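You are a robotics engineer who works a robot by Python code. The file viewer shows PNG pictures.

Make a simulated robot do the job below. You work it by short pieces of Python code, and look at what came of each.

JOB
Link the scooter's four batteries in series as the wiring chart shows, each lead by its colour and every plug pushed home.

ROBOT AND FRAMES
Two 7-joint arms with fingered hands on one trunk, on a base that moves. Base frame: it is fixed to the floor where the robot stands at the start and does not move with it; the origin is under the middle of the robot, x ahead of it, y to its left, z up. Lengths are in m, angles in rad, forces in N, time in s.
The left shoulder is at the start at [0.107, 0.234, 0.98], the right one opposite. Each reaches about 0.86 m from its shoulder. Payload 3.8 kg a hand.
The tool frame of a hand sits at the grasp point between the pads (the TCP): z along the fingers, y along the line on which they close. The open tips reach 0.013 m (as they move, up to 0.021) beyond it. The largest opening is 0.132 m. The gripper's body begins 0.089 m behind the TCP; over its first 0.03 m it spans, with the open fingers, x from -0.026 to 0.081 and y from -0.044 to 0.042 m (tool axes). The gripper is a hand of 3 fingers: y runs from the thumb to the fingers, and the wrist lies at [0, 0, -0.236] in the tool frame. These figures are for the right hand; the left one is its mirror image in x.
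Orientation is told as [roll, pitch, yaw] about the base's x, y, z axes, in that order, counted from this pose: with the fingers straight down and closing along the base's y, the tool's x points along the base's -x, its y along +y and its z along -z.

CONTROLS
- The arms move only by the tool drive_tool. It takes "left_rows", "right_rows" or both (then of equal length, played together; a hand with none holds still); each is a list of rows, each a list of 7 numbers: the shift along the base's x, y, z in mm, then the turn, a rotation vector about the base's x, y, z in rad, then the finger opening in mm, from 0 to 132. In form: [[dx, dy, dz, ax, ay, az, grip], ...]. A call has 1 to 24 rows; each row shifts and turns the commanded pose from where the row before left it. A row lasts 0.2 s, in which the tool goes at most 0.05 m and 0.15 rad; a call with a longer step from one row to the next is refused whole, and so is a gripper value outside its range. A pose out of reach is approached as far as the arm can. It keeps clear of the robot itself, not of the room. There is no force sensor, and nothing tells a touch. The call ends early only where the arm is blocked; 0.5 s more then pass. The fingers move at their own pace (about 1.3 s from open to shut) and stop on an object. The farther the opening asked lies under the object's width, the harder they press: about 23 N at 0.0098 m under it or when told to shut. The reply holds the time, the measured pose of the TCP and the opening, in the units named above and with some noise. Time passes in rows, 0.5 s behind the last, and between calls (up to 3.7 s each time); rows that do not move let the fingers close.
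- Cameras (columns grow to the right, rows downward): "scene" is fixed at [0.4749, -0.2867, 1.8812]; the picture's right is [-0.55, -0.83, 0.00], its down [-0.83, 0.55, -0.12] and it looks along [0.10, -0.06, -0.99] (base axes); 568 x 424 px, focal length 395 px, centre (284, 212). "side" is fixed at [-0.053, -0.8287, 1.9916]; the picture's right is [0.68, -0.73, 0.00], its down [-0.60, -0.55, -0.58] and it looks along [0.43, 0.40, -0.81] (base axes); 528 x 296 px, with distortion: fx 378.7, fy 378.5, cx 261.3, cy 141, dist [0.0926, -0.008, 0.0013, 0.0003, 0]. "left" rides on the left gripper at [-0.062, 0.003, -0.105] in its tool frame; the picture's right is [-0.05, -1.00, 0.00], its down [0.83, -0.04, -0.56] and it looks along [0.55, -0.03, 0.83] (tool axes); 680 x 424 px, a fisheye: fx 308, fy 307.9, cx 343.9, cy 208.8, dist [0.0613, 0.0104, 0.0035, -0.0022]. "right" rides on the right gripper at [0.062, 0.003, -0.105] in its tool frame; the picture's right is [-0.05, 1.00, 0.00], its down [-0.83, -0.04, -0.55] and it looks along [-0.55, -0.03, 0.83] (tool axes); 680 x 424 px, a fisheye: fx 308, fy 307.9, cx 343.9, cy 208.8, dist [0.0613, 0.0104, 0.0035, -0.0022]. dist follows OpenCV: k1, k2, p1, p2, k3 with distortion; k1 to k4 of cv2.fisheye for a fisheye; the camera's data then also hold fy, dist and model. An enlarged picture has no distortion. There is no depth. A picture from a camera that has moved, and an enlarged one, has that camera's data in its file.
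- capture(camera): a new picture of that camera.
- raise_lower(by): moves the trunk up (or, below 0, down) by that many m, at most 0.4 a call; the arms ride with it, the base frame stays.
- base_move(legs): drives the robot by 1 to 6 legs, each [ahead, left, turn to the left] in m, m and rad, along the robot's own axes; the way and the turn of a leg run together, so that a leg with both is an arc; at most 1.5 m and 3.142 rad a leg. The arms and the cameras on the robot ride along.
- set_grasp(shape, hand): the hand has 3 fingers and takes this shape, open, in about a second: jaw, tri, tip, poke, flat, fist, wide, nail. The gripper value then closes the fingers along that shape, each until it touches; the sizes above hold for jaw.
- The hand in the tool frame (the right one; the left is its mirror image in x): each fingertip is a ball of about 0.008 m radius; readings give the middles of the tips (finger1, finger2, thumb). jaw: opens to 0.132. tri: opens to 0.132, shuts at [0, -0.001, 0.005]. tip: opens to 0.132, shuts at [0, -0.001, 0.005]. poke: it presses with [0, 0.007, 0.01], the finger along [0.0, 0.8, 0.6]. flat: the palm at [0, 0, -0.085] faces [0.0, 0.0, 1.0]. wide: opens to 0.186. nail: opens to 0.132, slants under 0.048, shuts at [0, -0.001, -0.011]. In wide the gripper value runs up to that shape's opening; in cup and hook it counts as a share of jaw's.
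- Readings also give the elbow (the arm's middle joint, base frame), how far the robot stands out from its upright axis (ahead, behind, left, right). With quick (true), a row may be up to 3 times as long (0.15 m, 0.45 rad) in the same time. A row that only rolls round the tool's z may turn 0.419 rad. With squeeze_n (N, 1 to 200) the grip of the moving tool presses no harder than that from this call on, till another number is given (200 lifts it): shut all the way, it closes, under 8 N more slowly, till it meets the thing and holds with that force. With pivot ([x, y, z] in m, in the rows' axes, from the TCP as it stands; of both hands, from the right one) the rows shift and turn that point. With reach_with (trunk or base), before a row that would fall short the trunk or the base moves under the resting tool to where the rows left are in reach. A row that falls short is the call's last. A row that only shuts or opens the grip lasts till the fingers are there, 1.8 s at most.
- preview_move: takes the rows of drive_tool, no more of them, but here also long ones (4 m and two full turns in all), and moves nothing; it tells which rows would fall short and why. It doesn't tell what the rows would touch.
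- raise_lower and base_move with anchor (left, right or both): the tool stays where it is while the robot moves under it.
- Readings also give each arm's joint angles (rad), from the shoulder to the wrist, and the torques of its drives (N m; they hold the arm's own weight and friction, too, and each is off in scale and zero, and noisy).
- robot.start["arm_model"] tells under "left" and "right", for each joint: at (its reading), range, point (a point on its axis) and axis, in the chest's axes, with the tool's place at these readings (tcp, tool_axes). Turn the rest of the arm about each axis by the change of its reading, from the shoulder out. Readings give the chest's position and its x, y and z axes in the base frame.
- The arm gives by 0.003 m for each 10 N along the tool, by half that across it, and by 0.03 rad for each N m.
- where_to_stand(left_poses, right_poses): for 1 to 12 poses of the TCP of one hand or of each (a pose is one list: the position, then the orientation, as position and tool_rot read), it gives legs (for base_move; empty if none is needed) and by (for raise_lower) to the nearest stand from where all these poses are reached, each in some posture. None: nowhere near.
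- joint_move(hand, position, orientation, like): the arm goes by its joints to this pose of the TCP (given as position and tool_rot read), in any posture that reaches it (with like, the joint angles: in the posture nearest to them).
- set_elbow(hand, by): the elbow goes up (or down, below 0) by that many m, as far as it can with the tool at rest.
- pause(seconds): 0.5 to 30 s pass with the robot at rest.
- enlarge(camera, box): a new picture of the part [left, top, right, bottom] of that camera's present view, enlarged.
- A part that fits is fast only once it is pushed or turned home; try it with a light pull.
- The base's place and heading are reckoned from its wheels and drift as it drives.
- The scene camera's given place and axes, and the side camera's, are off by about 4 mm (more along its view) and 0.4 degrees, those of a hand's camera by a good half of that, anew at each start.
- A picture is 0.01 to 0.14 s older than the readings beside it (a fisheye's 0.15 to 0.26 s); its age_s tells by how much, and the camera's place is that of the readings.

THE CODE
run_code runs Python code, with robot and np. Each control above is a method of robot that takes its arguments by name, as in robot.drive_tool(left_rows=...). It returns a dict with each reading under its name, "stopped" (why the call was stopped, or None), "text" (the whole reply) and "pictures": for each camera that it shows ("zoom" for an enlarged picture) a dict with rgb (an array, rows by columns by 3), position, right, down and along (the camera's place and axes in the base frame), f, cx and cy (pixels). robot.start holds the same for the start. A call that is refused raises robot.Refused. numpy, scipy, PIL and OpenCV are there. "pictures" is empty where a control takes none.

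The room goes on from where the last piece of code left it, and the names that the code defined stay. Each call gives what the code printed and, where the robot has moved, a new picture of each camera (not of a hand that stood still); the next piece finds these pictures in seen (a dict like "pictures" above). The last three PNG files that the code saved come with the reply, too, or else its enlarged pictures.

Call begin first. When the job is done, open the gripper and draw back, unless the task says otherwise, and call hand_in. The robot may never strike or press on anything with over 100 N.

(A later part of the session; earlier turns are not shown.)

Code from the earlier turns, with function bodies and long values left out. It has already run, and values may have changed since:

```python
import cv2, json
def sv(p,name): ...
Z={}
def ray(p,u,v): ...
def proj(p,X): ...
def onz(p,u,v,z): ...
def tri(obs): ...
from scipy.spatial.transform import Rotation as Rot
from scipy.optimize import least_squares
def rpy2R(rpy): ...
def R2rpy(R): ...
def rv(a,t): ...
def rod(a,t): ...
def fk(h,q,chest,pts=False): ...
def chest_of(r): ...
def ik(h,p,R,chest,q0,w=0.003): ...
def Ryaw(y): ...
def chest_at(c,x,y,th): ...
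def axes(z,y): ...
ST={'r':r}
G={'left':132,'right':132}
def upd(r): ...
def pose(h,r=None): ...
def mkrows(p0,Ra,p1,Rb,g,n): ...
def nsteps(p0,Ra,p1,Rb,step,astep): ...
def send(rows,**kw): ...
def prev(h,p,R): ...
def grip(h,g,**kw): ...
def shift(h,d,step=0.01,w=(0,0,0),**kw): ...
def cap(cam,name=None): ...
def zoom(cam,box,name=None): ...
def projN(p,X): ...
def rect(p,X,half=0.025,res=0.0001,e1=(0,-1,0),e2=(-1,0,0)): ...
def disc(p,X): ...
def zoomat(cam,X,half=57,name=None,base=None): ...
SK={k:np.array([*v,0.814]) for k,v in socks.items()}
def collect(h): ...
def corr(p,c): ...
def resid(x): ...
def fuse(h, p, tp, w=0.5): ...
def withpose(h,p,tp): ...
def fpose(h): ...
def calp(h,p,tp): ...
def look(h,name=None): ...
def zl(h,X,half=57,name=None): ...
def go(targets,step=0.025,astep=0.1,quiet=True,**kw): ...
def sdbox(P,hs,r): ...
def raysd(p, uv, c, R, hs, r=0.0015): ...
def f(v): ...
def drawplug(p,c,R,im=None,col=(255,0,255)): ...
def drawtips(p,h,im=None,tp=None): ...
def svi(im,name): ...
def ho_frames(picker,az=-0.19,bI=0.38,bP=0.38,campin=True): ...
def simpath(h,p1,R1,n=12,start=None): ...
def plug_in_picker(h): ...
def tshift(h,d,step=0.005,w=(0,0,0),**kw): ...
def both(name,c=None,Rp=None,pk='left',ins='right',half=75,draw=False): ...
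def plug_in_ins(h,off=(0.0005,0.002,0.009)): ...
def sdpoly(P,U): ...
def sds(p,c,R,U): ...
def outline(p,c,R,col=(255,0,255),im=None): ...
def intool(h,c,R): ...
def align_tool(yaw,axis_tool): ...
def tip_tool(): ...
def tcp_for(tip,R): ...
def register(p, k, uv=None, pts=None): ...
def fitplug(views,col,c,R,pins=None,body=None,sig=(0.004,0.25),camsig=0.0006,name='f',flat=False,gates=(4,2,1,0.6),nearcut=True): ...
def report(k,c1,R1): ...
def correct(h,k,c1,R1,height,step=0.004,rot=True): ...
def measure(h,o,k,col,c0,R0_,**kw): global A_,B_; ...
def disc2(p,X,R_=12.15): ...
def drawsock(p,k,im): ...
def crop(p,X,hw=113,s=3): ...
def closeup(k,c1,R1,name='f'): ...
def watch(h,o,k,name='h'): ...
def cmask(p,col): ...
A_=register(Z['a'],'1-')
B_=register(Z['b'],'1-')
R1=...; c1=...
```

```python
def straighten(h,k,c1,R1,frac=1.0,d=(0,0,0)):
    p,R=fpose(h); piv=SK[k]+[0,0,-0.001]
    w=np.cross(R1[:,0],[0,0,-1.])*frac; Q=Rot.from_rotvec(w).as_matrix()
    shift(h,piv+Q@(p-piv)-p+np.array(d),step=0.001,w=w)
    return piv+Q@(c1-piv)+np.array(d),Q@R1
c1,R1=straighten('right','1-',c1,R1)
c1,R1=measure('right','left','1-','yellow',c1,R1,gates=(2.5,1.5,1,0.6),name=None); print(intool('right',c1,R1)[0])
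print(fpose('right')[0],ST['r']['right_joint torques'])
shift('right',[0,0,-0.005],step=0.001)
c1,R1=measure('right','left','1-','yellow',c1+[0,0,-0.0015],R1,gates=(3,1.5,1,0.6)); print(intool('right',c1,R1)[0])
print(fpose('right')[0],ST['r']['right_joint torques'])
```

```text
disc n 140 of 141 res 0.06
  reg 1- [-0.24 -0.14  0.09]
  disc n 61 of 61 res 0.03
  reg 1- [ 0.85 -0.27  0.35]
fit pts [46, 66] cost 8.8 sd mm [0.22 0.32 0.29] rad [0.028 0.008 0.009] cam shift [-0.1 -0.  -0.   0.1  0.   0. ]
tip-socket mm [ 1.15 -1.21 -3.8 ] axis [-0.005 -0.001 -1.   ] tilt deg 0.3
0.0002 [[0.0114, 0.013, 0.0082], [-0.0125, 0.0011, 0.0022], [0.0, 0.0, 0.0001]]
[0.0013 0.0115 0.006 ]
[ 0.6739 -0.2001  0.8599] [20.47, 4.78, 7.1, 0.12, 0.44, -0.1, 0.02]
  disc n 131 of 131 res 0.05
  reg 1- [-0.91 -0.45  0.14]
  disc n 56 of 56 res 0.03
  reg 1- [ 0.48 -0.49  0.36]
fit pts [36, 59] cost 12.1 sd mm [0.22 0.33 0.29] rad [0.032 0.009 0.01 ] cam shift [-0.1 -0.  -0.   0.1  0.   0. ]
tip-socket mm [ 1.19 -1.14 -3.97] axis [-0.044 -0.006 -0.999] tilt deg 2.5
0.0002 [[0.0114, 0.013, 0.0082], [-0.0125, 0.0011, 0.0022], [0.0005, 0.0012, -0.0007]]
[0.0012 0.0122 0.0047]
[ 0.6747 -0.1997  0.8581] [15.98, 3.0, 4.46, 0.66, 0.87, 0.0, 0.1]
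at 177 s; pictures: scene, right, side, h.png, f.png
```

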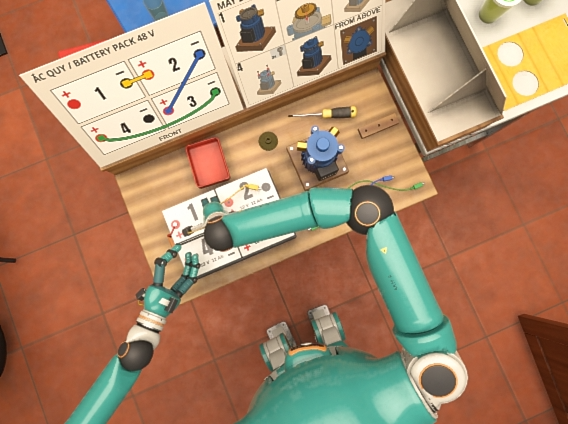

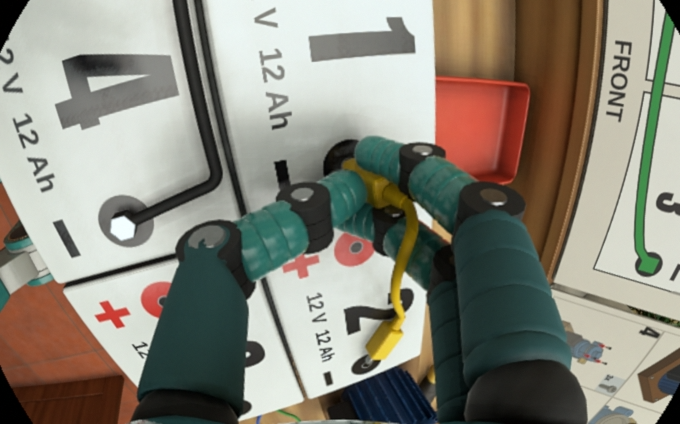

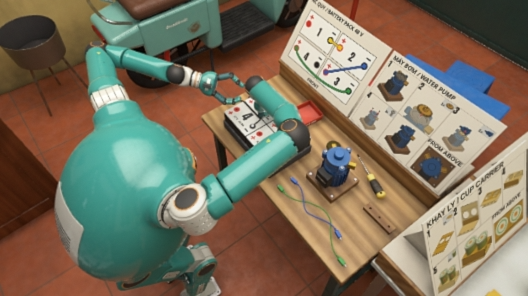

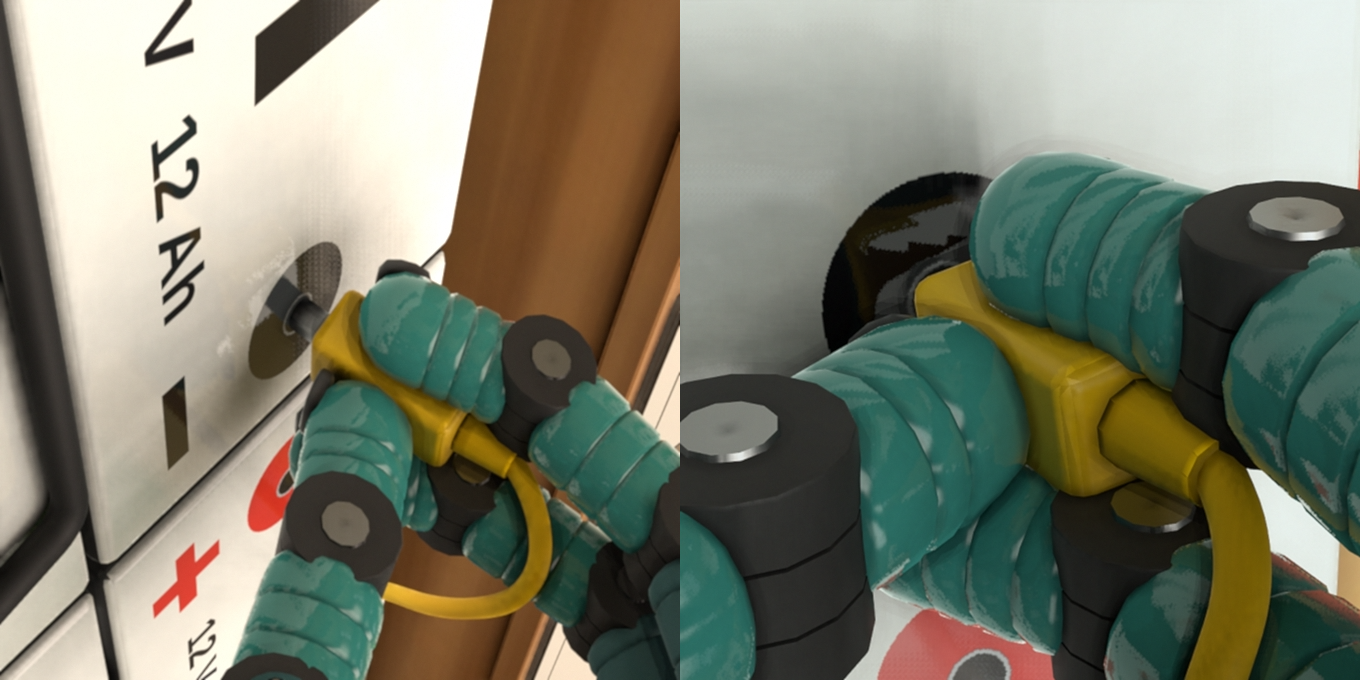

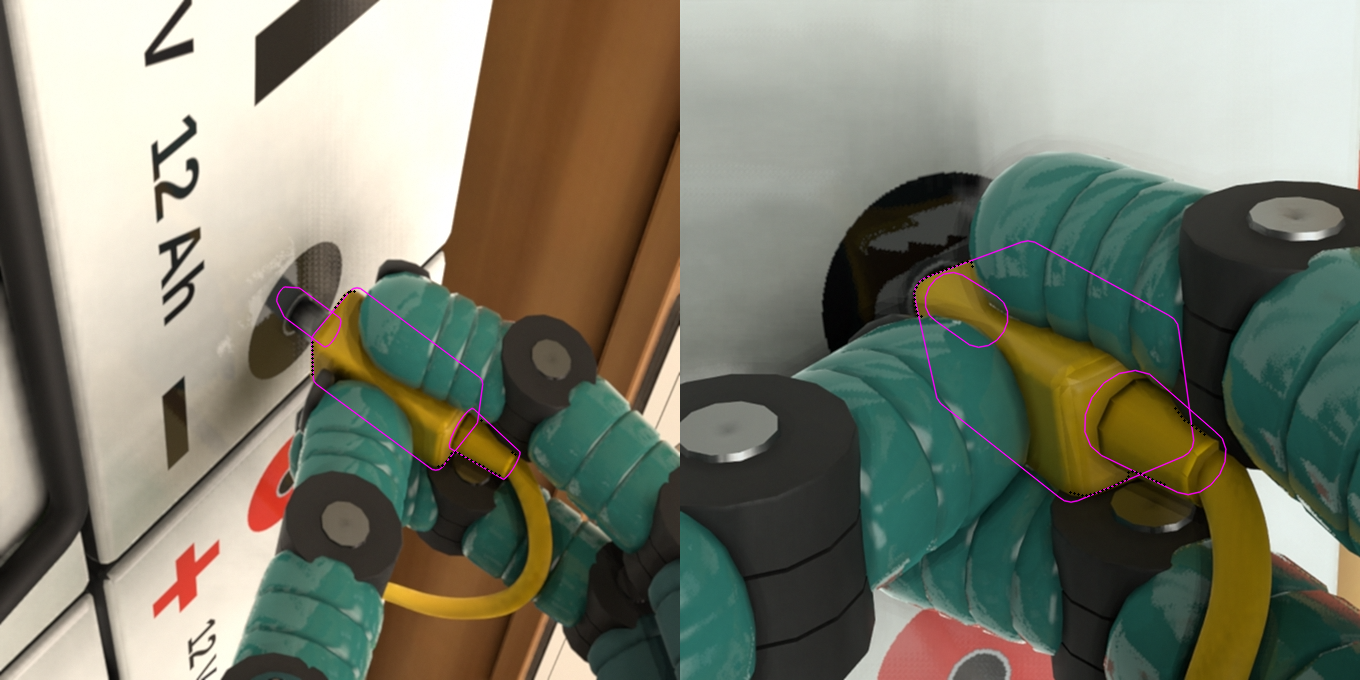

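```python
for i in range(2):
    shift('right',[-0.0004,0,-0.002],step=0.001)
    c1,R1=measure('right','left','1-','yellow',c1+[0,0,-0.001],R1,gates=(3,1.5,1,0.6)); print(intool('right',c1,R1)[0])
    print(fpose('right')[0],ST['r']['right_joint torques'])
```

```text
disc n 126 of 126 res 0.05
  reg 1- [-0.91 -0.44  0.1 ]
  disc n 59 of 59 res 0.03
  reg 1- [ 0.27 -0.03  0.09]
fit pts [37, 56] cost 12.4 sd mm [0.21 0.35 0.31] rad [0.021 0.009 0.013] cam shift [-0.1 -0.  -0.   0.1  0.   0. ]
tip-socket mm [ 2.68  0.38 -3.74] axis [-0.005  0.027 -1.   ] tilt deg 1.6
0.0002 [[0.0114, 0.013, 0.0082], [-0.0125, 0.0011, 0.0022], [0.0005, 0.0012, -0.0007]]
[0.0028 0.0128 0.0041]
[ 0.6747 -0.2003  0.8575] [14.24, 3.25, 3.49, 1.23, 1.05, -0.23, 0.06]
  disc n 130 of 130 res 0.05
  reg 1- [-0.9  -0.45  0.12]
  disc n 55 of 55 res 0.03
  reg 1- [ 0.26 -0.03  0.09]
fit pts [35, 47] cost 14.1 sd mm [0.24 0.39 0.35] rad [0.021 0.007 0.019] cam shift [ 0.1  0.  -0.  -0.1 -0.   0. ]
tip-socket mm [ 2.16  1.39 -3.11] axis [ 0.016  0.032 -0.999] tilt deg 2.1
0.0002 [[0.0114, 0.013, 0.0082], [-0.0125, 0.0011, 0.0022], [0.0, 0.0019, -0.0009]]
[0.0034 0.0119 0.003 ]
[ 0.6748 -0.2002  0.8573] [13.97, 2.26, 3.43, 1.39, 1.0, 0.01, -0.01]
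at 180 s; pictures: scene, side, h.png, f.png
```

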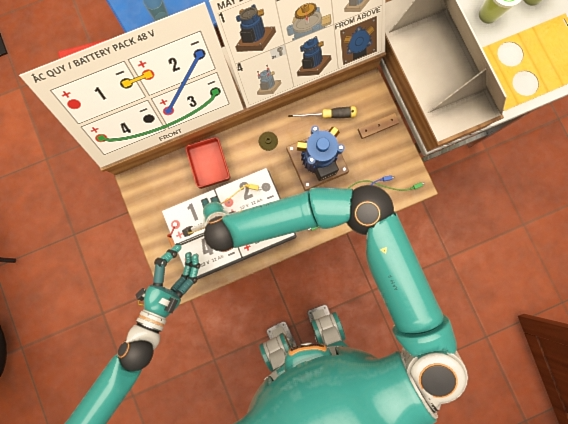

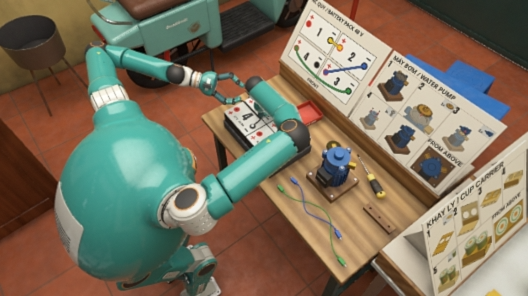

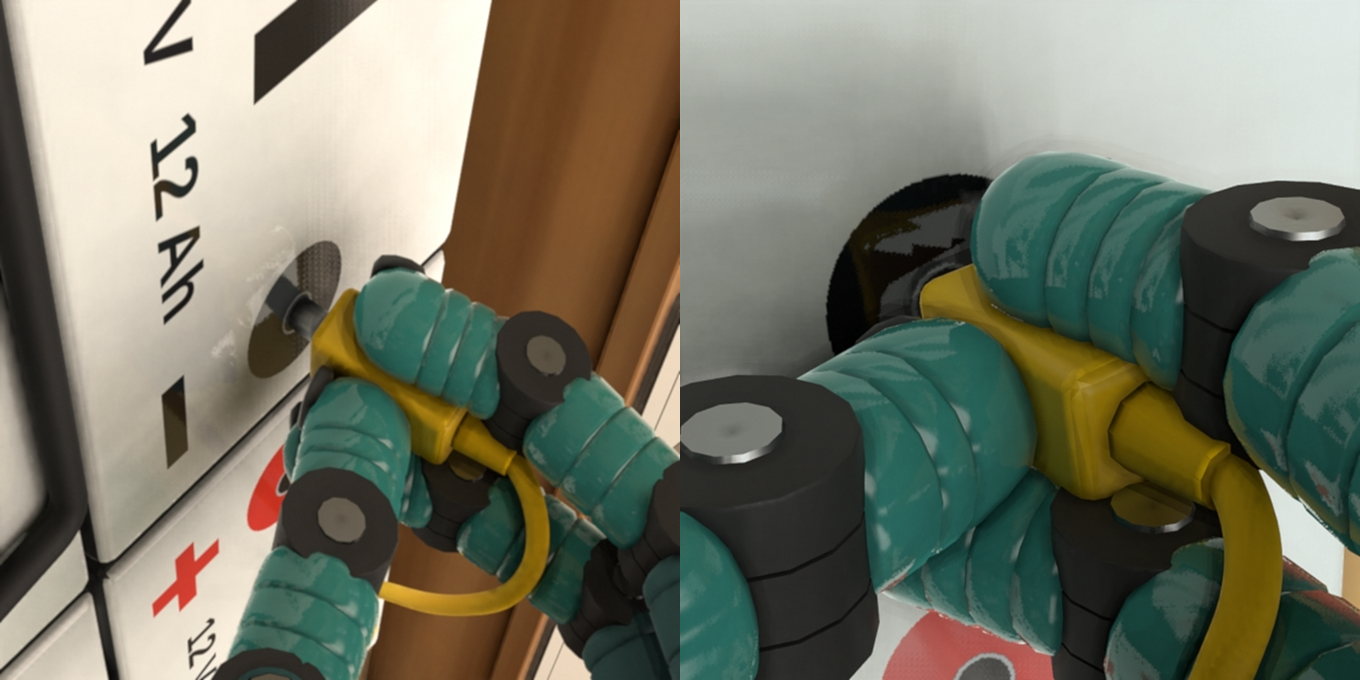

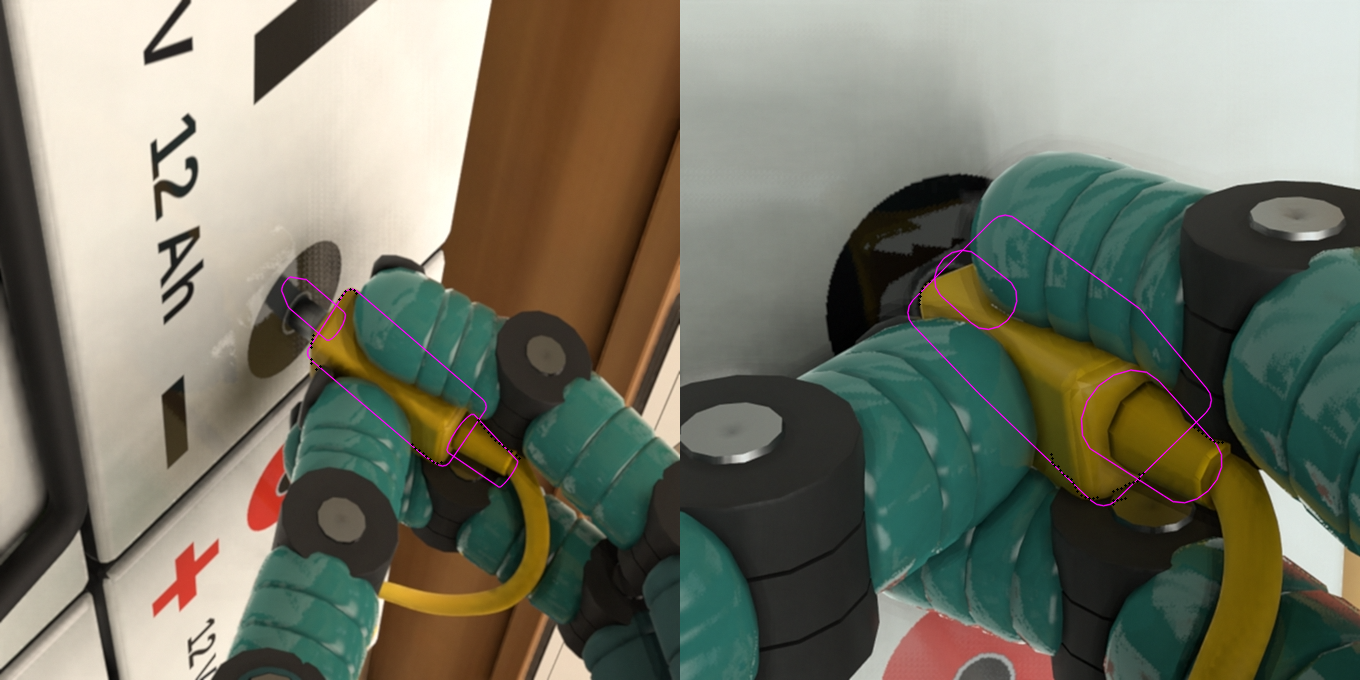

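```python
def jac(h,r=None):
    r=r or ST['r']; q=np.array(r[h+'_joint angles']); ch=chest_of(r); p0,Ra=fk(h,q,ch); J=np.zeros((3,7))
    for i in range(7):
        dq=q.copy(); dq[i]+=1e-5; J[:,i]=(fk(h,dq,ch)[0]-p0)/1e-5
    return J
def tq(h,n=3):
    T=[]
    for i in range(n): T.append(upd(robot.pause(seconds=0.5))[h+'_joint torques'])
    return np.mean(T,0)
J=jac('right'); print(J.round(3))
W=np.diag([1/0.4,1/0.3,1/0.3,1/0.2,1/0.08,1/0.1,1/0.05])
def force(h,dt): return np.linalg.lstsq(W@jac(h).T,W@np.array(dt),rcond=None)[0]
for t0 in ([20.47, 4.78, 7.1, 0.12, 0.44, -0.1, 0.02],[19.4,5.1,5.6,0,0.17,0.06,0.04]):
    print('force by the hand',force('right',np.array([14.1,2.75,3.46,1.3,1.02,-0.1,0.02])-t0))
a=zoomat('side',SK['1-']+[0,0,-0.02],half=44); b=zoomat('scene',SK['1-']+[0,0,-0.02],half=47)
sv(a,'a.png'); sv(b,'b.png')
sv(crop(Z['a'],SK['1-']+[0,0,0.004],68,5),'c.png')
```

```text
[[ 0.181  0.268  0.027 -0.35  -0.195  0.043 -0.   ]
 [ 0.133 -0.478  0.333  0.174  0.044  0.231 -0.   ]
 [ 0.515  0.168  0.336 -0.095 -0.079  0.024 -0.   ]]
force by the hand [  1.7271   1.0802 -12.4956]
force by the hand [-0.8615  0.845  -8.8755]
at 180 s; pictures: a.png, b.png, c.png
```

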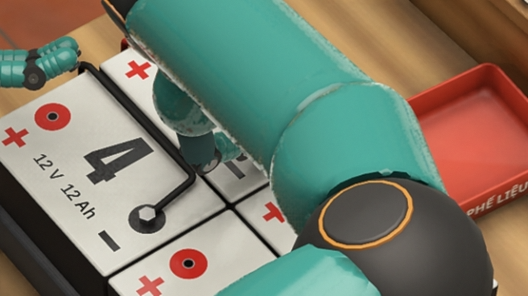

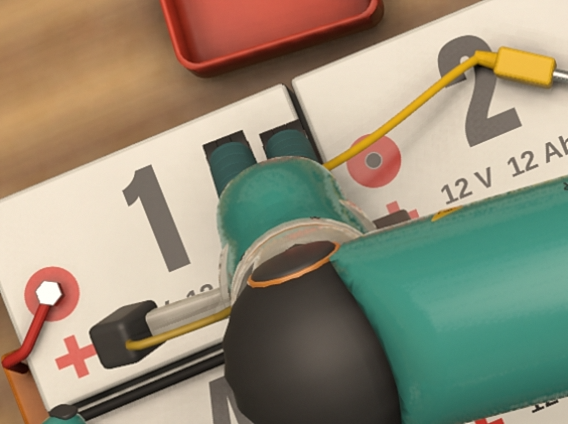

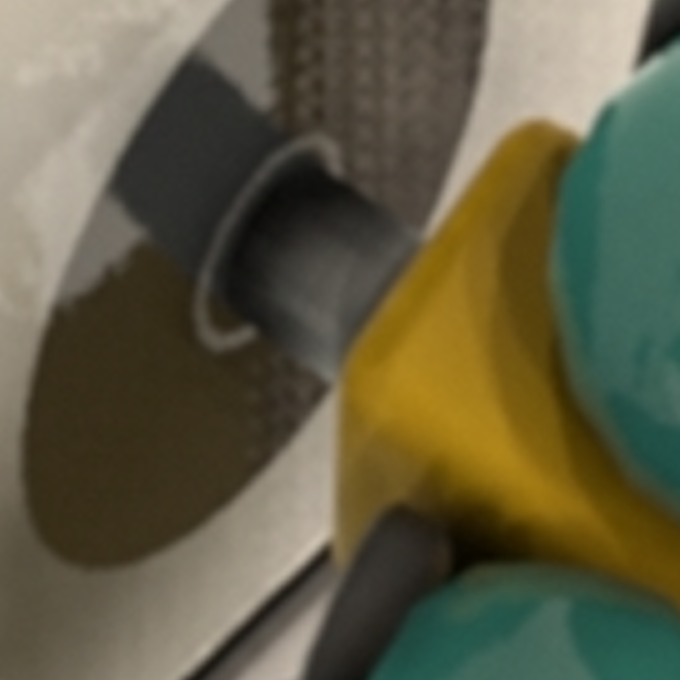

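```python
def fitplug(views,col,c,R,pins=None,body=None,sig=(0.004,0.25),camsig=0.0006,name='f',flat=False,gates=(4,2,1,0.6),sock=None,verbose=True):
    D=[]
    for p in views:
        m,occ=cmask(p,col); cs,_=cv2.findContours(m,cv2.RETR_EXTERNAL,cv2.CHAIN_APPROX_NONE)
        U=np.vstack([q[:,0] for q in cs])[::4] if len(cs) else np.zeros((0,2),int); U=U[(U>2).all(1)&(U[:,0]<m.shape[1]-3)&(U[:,1]<m.shape[0]-3)]
        near=cv2.blur(occ.astype('float32'),(13,13))[U[:,1],U[:,0]]>0.08
        D.append((U+0.5,near))
    n=len(views); c0,R0_=np.array(c,float),R.copy(); v=np.zeros(6+3*n)
    def un(v): return c0+v[:3]*0.001,R0_@Rot.from_rotvec(v[3:6]*0.05).as_matrix(),[dict(p,position=p['position']+v[6+3*i:9+3*i]*0.001) for i,p in enumerate(views)]
    cs_=np.repeat(np.broadcast_to(camsig,(n,)),3)
    for gi,gate in enumerate(gates):
        cc,RR,PP=un(v); sel=[]
        for p,(U,near) in zip(PP,D):
            b,rl,pn=sds(p,cc,RR,U); d=np.minimum(b,rl); k=p['f']/((cc-p['position'])@p['along'])/1000
            far=np.linalg.norm(U-projN(p,cc-RR[:,0]*0.026),axis=1)>3.5*k
            sel.append((abs(d)<gate)&((pn>0.5)|(d>-0.3))&far&~(near&(d<-max(0.3*gate,0.4))))
        def f(v):
            cc,RR,PP=un(v); out=[]
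            for i,(p,(U,near),s_) in enumerate(zip(PP,D,sel)):
                if s_.sum():
                    b,rl,pn=sds(p,cc,RR,U[s_]); d=np.minimum(b,rl)+0.03; sc=np.where(near[s_]&(d<0),0.15,gate*0.4)
                    d=np.sign(d)*sc*np.sqrt(np.log1p((d/sc)**2)); out.append(d/0.3*np.where(near[s_]&(d<0),0.6,1))
                if pins and pins.get(i) is not None: out.append(sds(p,cc,RR,np.array(pins[i],float))[2]/0.12)
                if body and body.get(i) is not None: out.append(sds(p,cc,RR,np.array(body[i],float))[0]/0.12)
            out+=[v[:3]*0.001/sig[0],v[3:6]*0.05/sig[1],v[6:]*0.001/cs_]
            if flat is not False: out+=[[(cc[2]-flat)/0.0002,RR[2,0]/0.01,RR[2,1]/0.01]]
            if sock is not None:
                X=cc+RR[:,0]*(SK[sock][2]-0.001-cc[2])/RR[2,0]; out.append((X-SK[sock])[:2]/0.00025)
            return np.concatenate(out)
        s_=least_squares(f,v,x_scale=1.0,max_nfev=25); v=s_.x
    cc,RR,PP=un(v); ims=[]
    for p,(U,near),s1 in zip(PP,D,sel):
        im=outline(p,cc,RR)
        for u in U[s1]: cv2.circle(im,tuple(u.astype(int).tolist()),1,(0,0,0),-1)
        ims.append(im)
    if name: svi(np.hstack(ims),name)
    sd=np.sqrt(np.diag(np.linalg.inv(s_.jac.T@s_.jac)))
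    if verbose: print('fit pts',[int(s1.sum()) for s1 in sel],'cost',round(s_.cost,1),'sd mm',sd[:3].round(2),'rad',(sd[3:6]*0.05).round(3),'cam shift',v[6:].round(1))
    return cc,RR
p,R=fpose('right')
Rg=R@rv([1,0,0],0.15)@np.array([[-0.0659,0.9894,0.1297],[-0.334,-0.1444,0.9314],[0.9403,0.018,0.34]]); U_,_,V_=np.linalg.svd(Rg); Rg=U_@V_
cg=SK['1-']+[0,0,-0.004]-Rg[:,0]*0.0228
c1,R1=fitplug([A_,B_],'yellow',cg,Rg,camsig=0.0003,gates=(2,1.5,1,0.6),sock='1-',sig=(0.002,0.1)); report('1-',c1,R1); print(intool('right',c1,R1))
```

```text
fit pts [46, 51] cost 25.2 sd mm [0.21 0.3  0.34] rad [0.026 0.008 0.013] cam shift [-0.2 -0.  -0.1 -0.2 -0.2  0.2]
tip-socket mm [ 0.05  0.3  -4.16] axis [-0.086  0.051 -0.995] tilt deg 5.7
(array([0.0019, 0.012 , 0.0041]), array([[-0.0707,  0.9097,  0.4092],
       [-0.4547, -0.3945,  0.7985],
       [ 0.8879, -0.1296,  0.4415]]))
at 180 s; pictures: f.png
```

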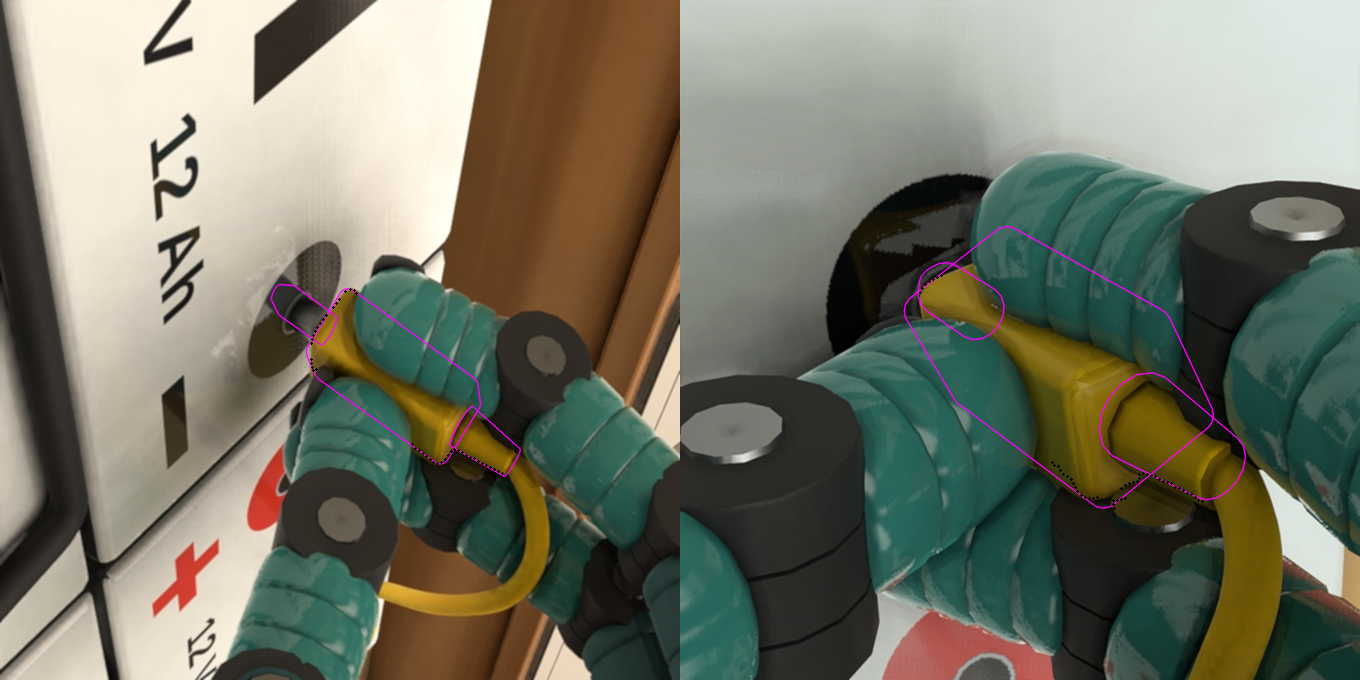

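```python
def sleeve(k,ua,ub):
    X,e=tri([(A_,*ua),(B_,*ub)]); d=X-SK[k]; print('sleeve end mm',(d*1000).round(2),'miss',np.round(e,4),'lean',(d[:2]/d[2]).round(3),'depth',round(45.8-np.linalg.norm(d)*1000,2)); return X
sleeve('1-',(512,465),(536,474))
svi(np.hstack([crop(A_,SK['1-']+[0,0,0.035],68,5)['rgb'],crop(B_,SK['1-']+[0,0,0.035],170,2)['rgb']]),'c')
```

```text
sleeve end mm [ 3.79 -1.87 41.93] miss [0. 0.] lean [ 0.09  -0.045] depth 3.66
at 180 s; pictures: c.png
```

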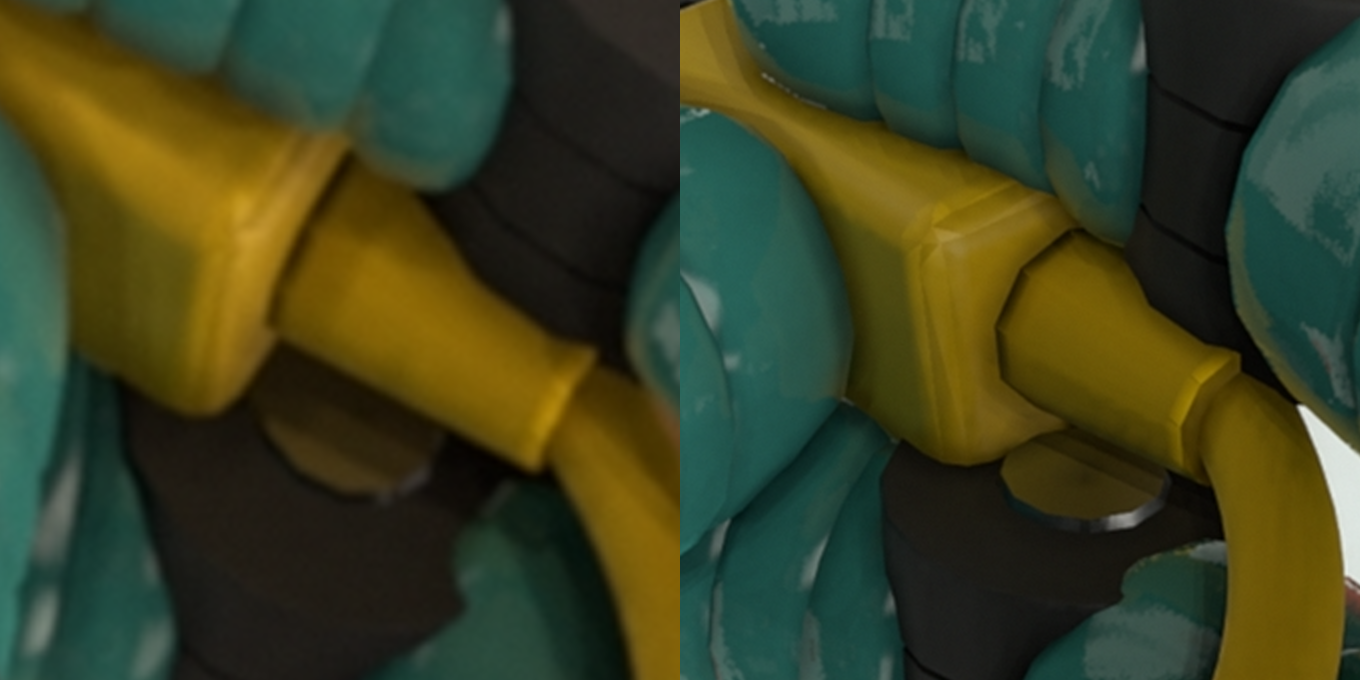

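```python
def views(h,o,k,name='h'):
    global A_,B_
    upd(robot.pause(seconds=0.5))
    a=zl(o,SK[k]+[0,0,0.02],half=57); b=zl(h,SK[k]+[0,0,0.02],half=75); Z['a']=a; Z['b']=b
    A_=register(a,k); B_=register(b,k)
    ims=[]
    for p in (A_,B_):
        im=np.ascontiguousarray(p['rgb']).copy(); P=projN(p,SK[k]+np.array([[0,0,0],[0,0,0.05]])); cv2.polylines(im,[np.round(P*8).astype('int32')],False,(0,255,255),1,cv2.LINE_AA,3)
        for zz in (0.036,0.040,0.044): cv2.circle(im,tuple(np.round(projN(p,SK[k]+[0,0,zz])).astype(int).tolist()),2,(255,0,0),-1)
        ims.append(im)
    svi(np.hstack(ims),name)
    print(fpose(h)[0],ST['r'][h+'_joint torques'],ST['r'][h+'_opening'],ST['r'][h+'_fingertips'])
def lean_fix(h,k,lean,d=(0,0,0)):
    p,R=fpose(h); piv=SK[k]+[0,0,-0.001]; w=np.cross([lean[0],lean[1],1.],[0,0,1.]); Q=Rot.from_rotvec(w).as_matrix()
    shift(h,piv+Q@(p-piv)-p+np.array(d),step=0.001,w=w)
shift('right',[0.0005,0,0.005],step=0.002)
lean_fix('right','1-',(0.09,-0.045))
views('right','left','1-')
```

```text
disc n 120 of 120 res 0.07
  reg 1- [-0.98 -0.44  0.04]
  disc n 53 of 53 res 0.04
  reg 1- [ 0.59 -0.29  0.38]
[ 0.6724 -0.1989  0.8565] [17.53, 2.48, 5.63, 1.1, 0.67, 0.32, 0.03] 0.0002 [[0.012, 0.0139, 0.0075], [-0.0121, -0.0006, 0.0016], [0.0, 0.0019, -0.0009]]
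at 182 s; pictures: scene, right, side, h.png
```

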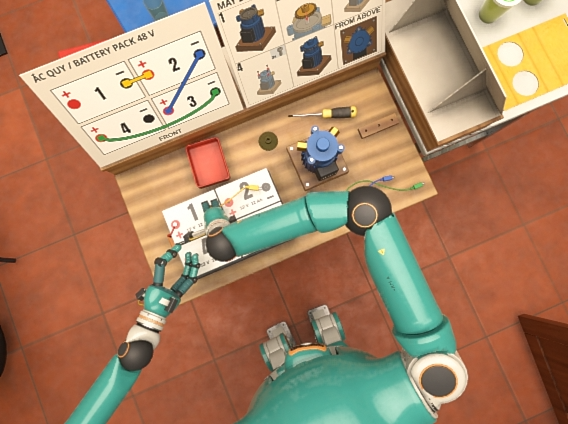

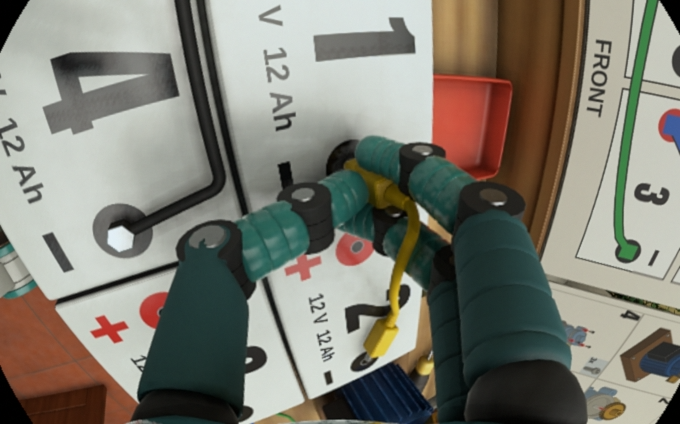

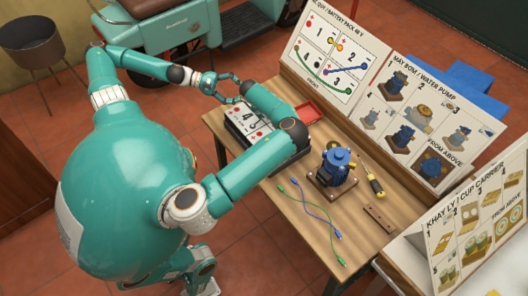

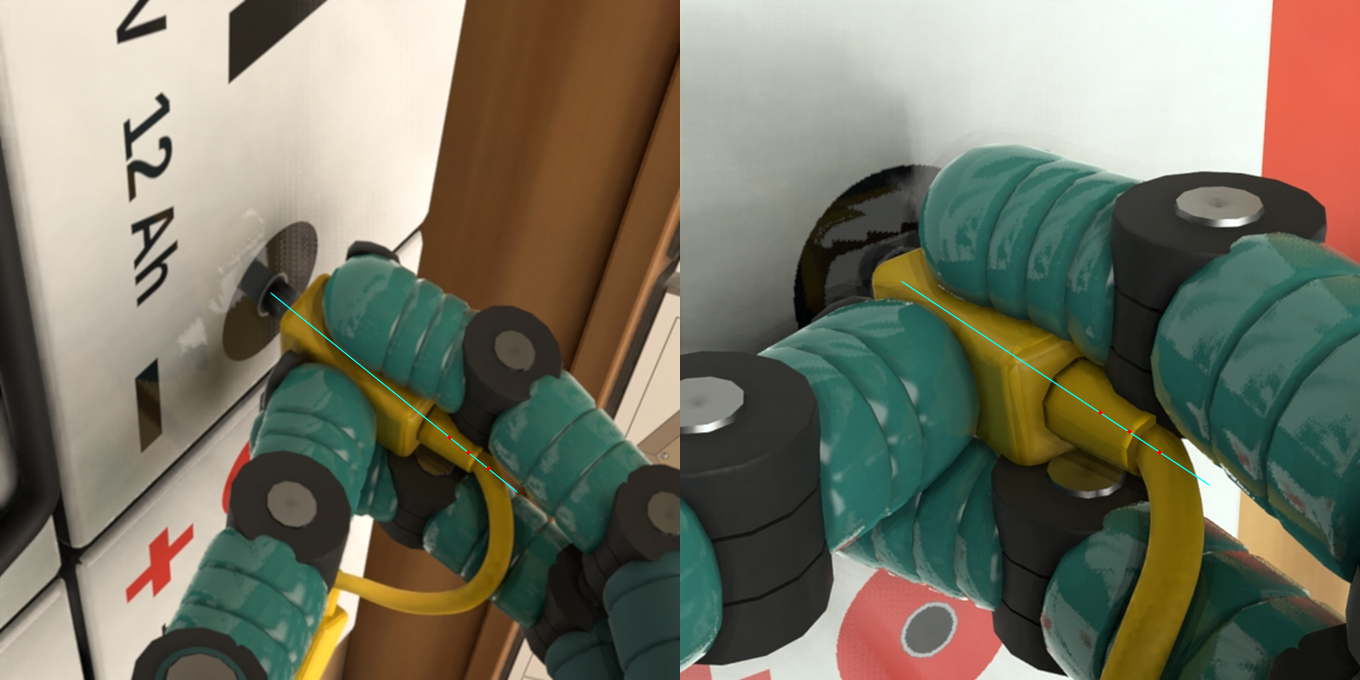

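```python
shift('right',[-0.0008,0,-0.006],step=0.001)
views('right','left','1-')
```

```text
disc n 101 of 102 res 0.06
  reg 1- [-0.77 -0.4   0.14]
  disc n 47 of 47 res 0.04
  reg 1- [ 0.49 -0.76  0.62]
[ 0.6723 -0.1978  0.8544] [12.76, 2.21, 3.06, 1.08, 1.08, 0.21, 0.06] 0.0002 [[0.012, 0.0139, 0.0075], [-0.0115, 0.0017, 0.0016], [-0.0002, 0.0023, -0.0024]]
at 184 s; pictures: scene, side, h.png
```

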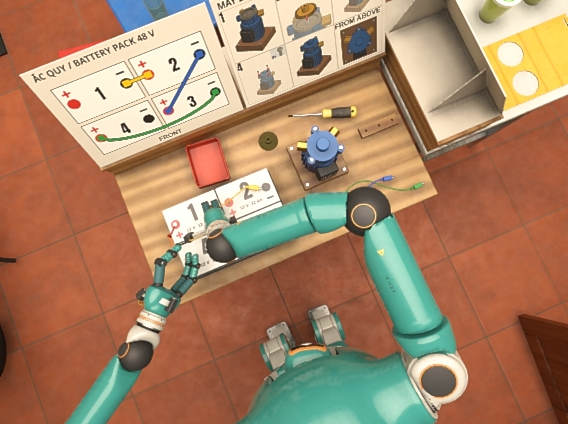

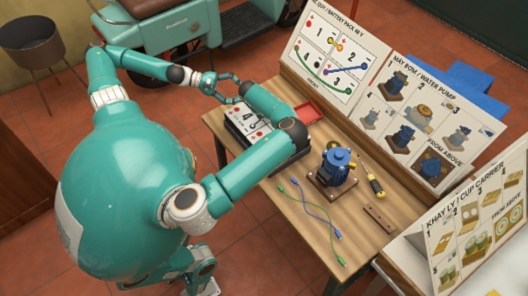

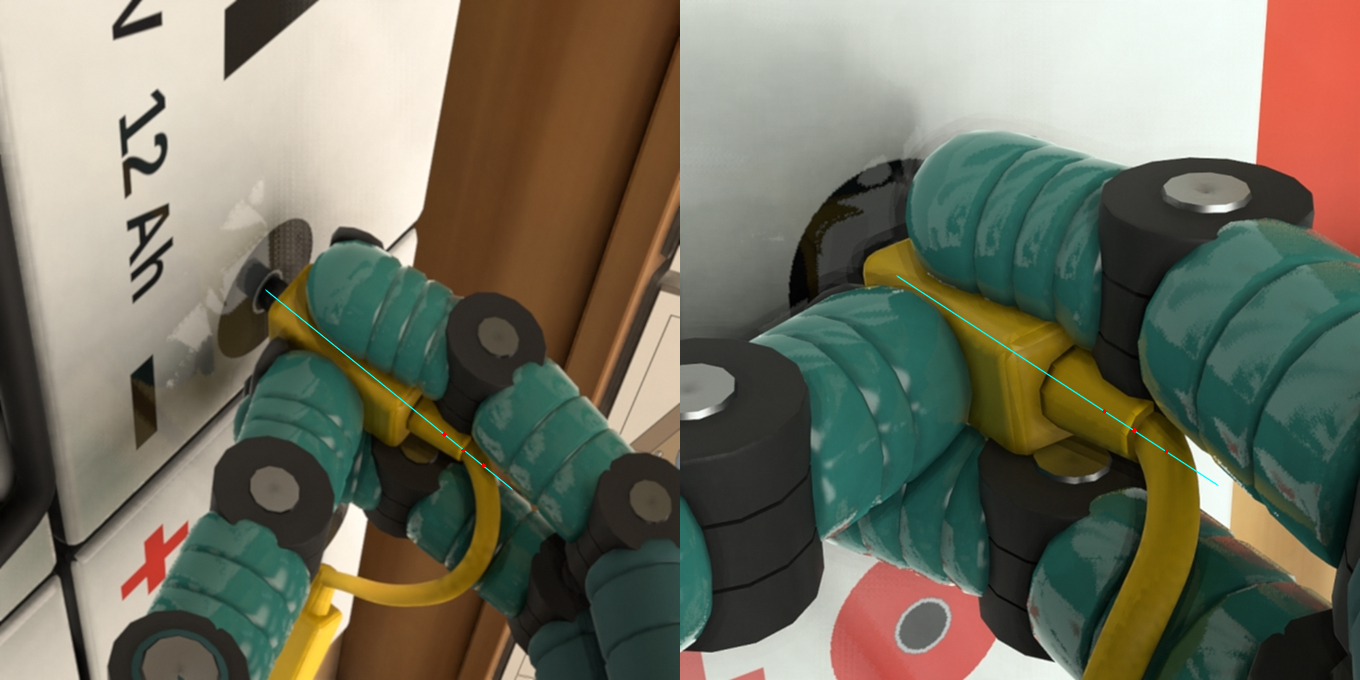

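```python
shift('right',[-0.0008,0,-0.004],step=0.001)
views('right','left','1-')
```

```text
disc n 68 of 76 res 0.06
  reg 1- [-0.95 -0.47  0.13]
  disc n 41 of 41 res 0.04
  reg 1- [ 0.38 -0.27  0.32]
[ 0.672  -0.1984  0.8504] [12.22, 1.07, 3.19, 1.54, 1.45, 0.13, 0.07] 0.0002 [[0.012, 0.0139, 0.0075], [-0.0115, 0.0017, 0.0016], [-0.0002, 0.0023, -0.0024]]
at 186 s; pictures: scene, right, side, h.png
```

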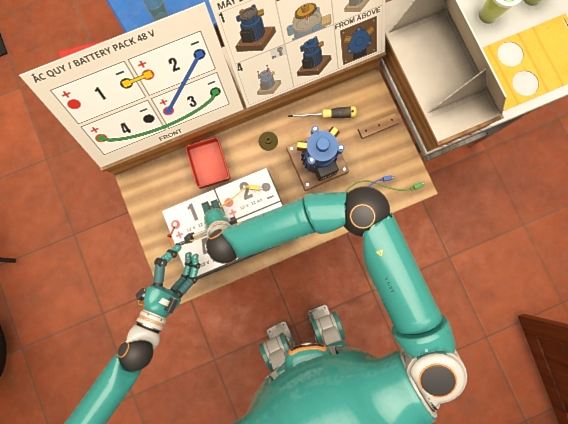

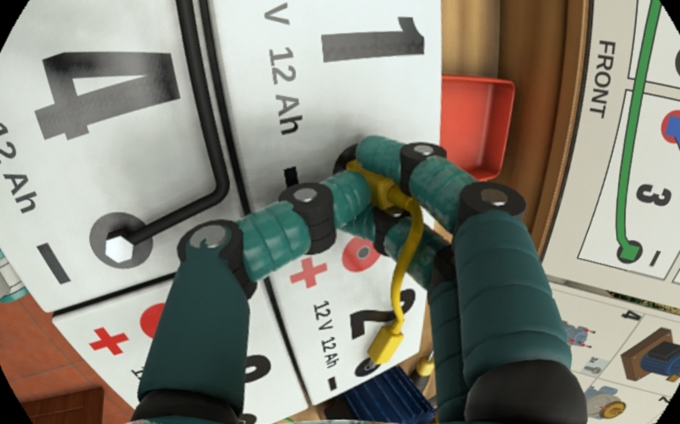

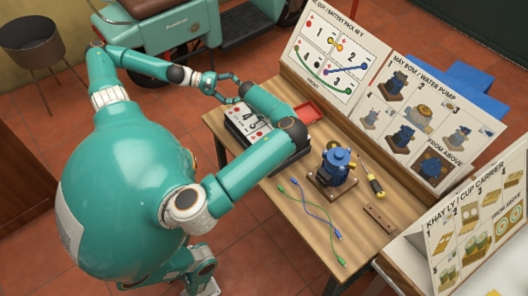

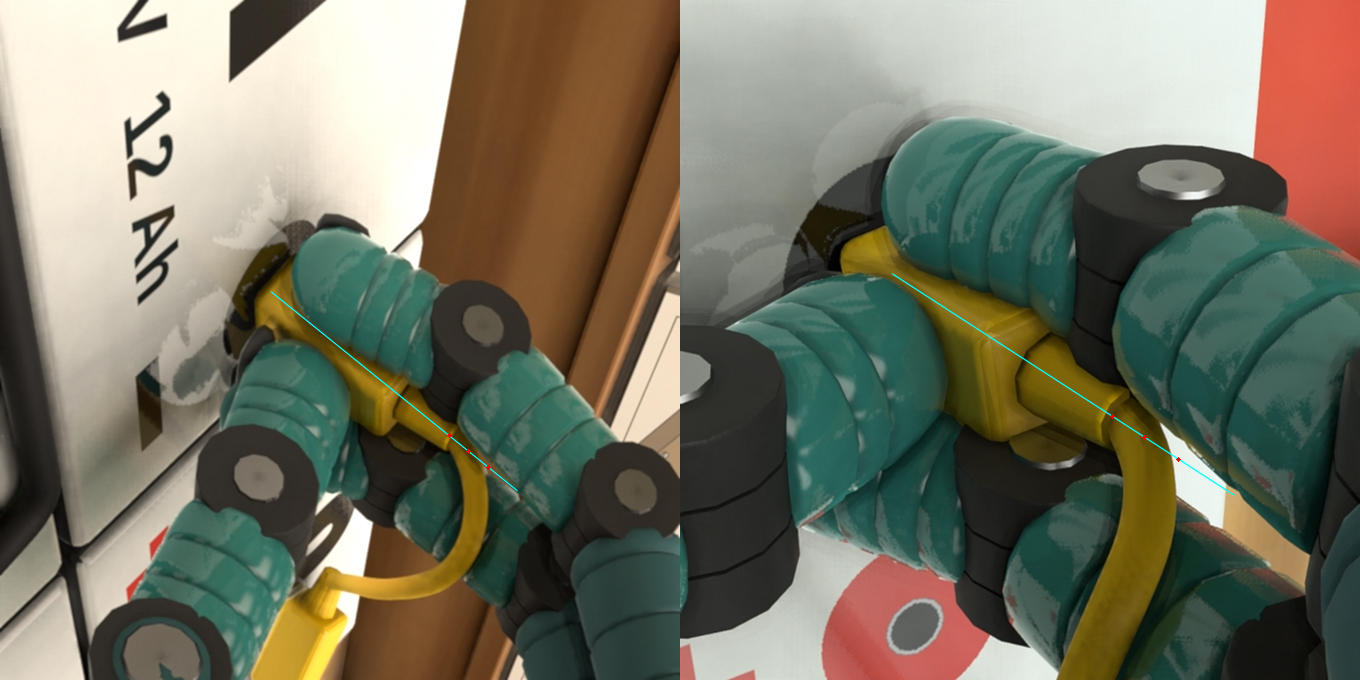

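```python
shift('right',[0,0,-0.002],step=0.001)
views('right','left','1-','h0')
shift('right',[0.002,0,0.009],step=0.002)
print(fpose('right')[0],tq('right',1))
G['right']=8
shift('right',[0.002,0,0.005],step=0.002)
views('right','left','1-')
```

```text
disc n 52 of 59 res 0.06
  reg 1- [-0.72 -0.38  0.15]
  disc n 41 of 41 res 0.04
  reg 1- [ 0.38 -0.27  0.31]
[ 0.6723 -0.1984  0.8503] [11.15, 1.14, 2.57, 1.73, 1.32, 0.42, 0.15] 0.0002 [[0.012, 0.0139, 0.0075], [-0.0115, 0.0017, 0.0016], [-0.0002, 0.0023, -0.0024]]
[ 0.6719 -0.1986  0.8508] [19.3   5.45  6.52 -0.21  0.18 -0.26  0.1 ]
  disc n 101 of 101 res 0.05
  reg 1- [-0.02 -0.23  0.51]
  disc n 69 of 69 res 0.03
  reg 1- [ 0.54 -0.9   0.68]
[ 0.6727 -0.1989  0.8572] [19.89, 4.68, 6.9, 0.02, 0.23, 0.25, 0.08] 0.0093 [[0.012, 0.0139, 0.0048], [-0.0117, 0.0146, 0.0062], [-0.0003, -0.0111, 0.0033]]
at 190 s; pictures: scene, right, side, h0.png, h.png
```

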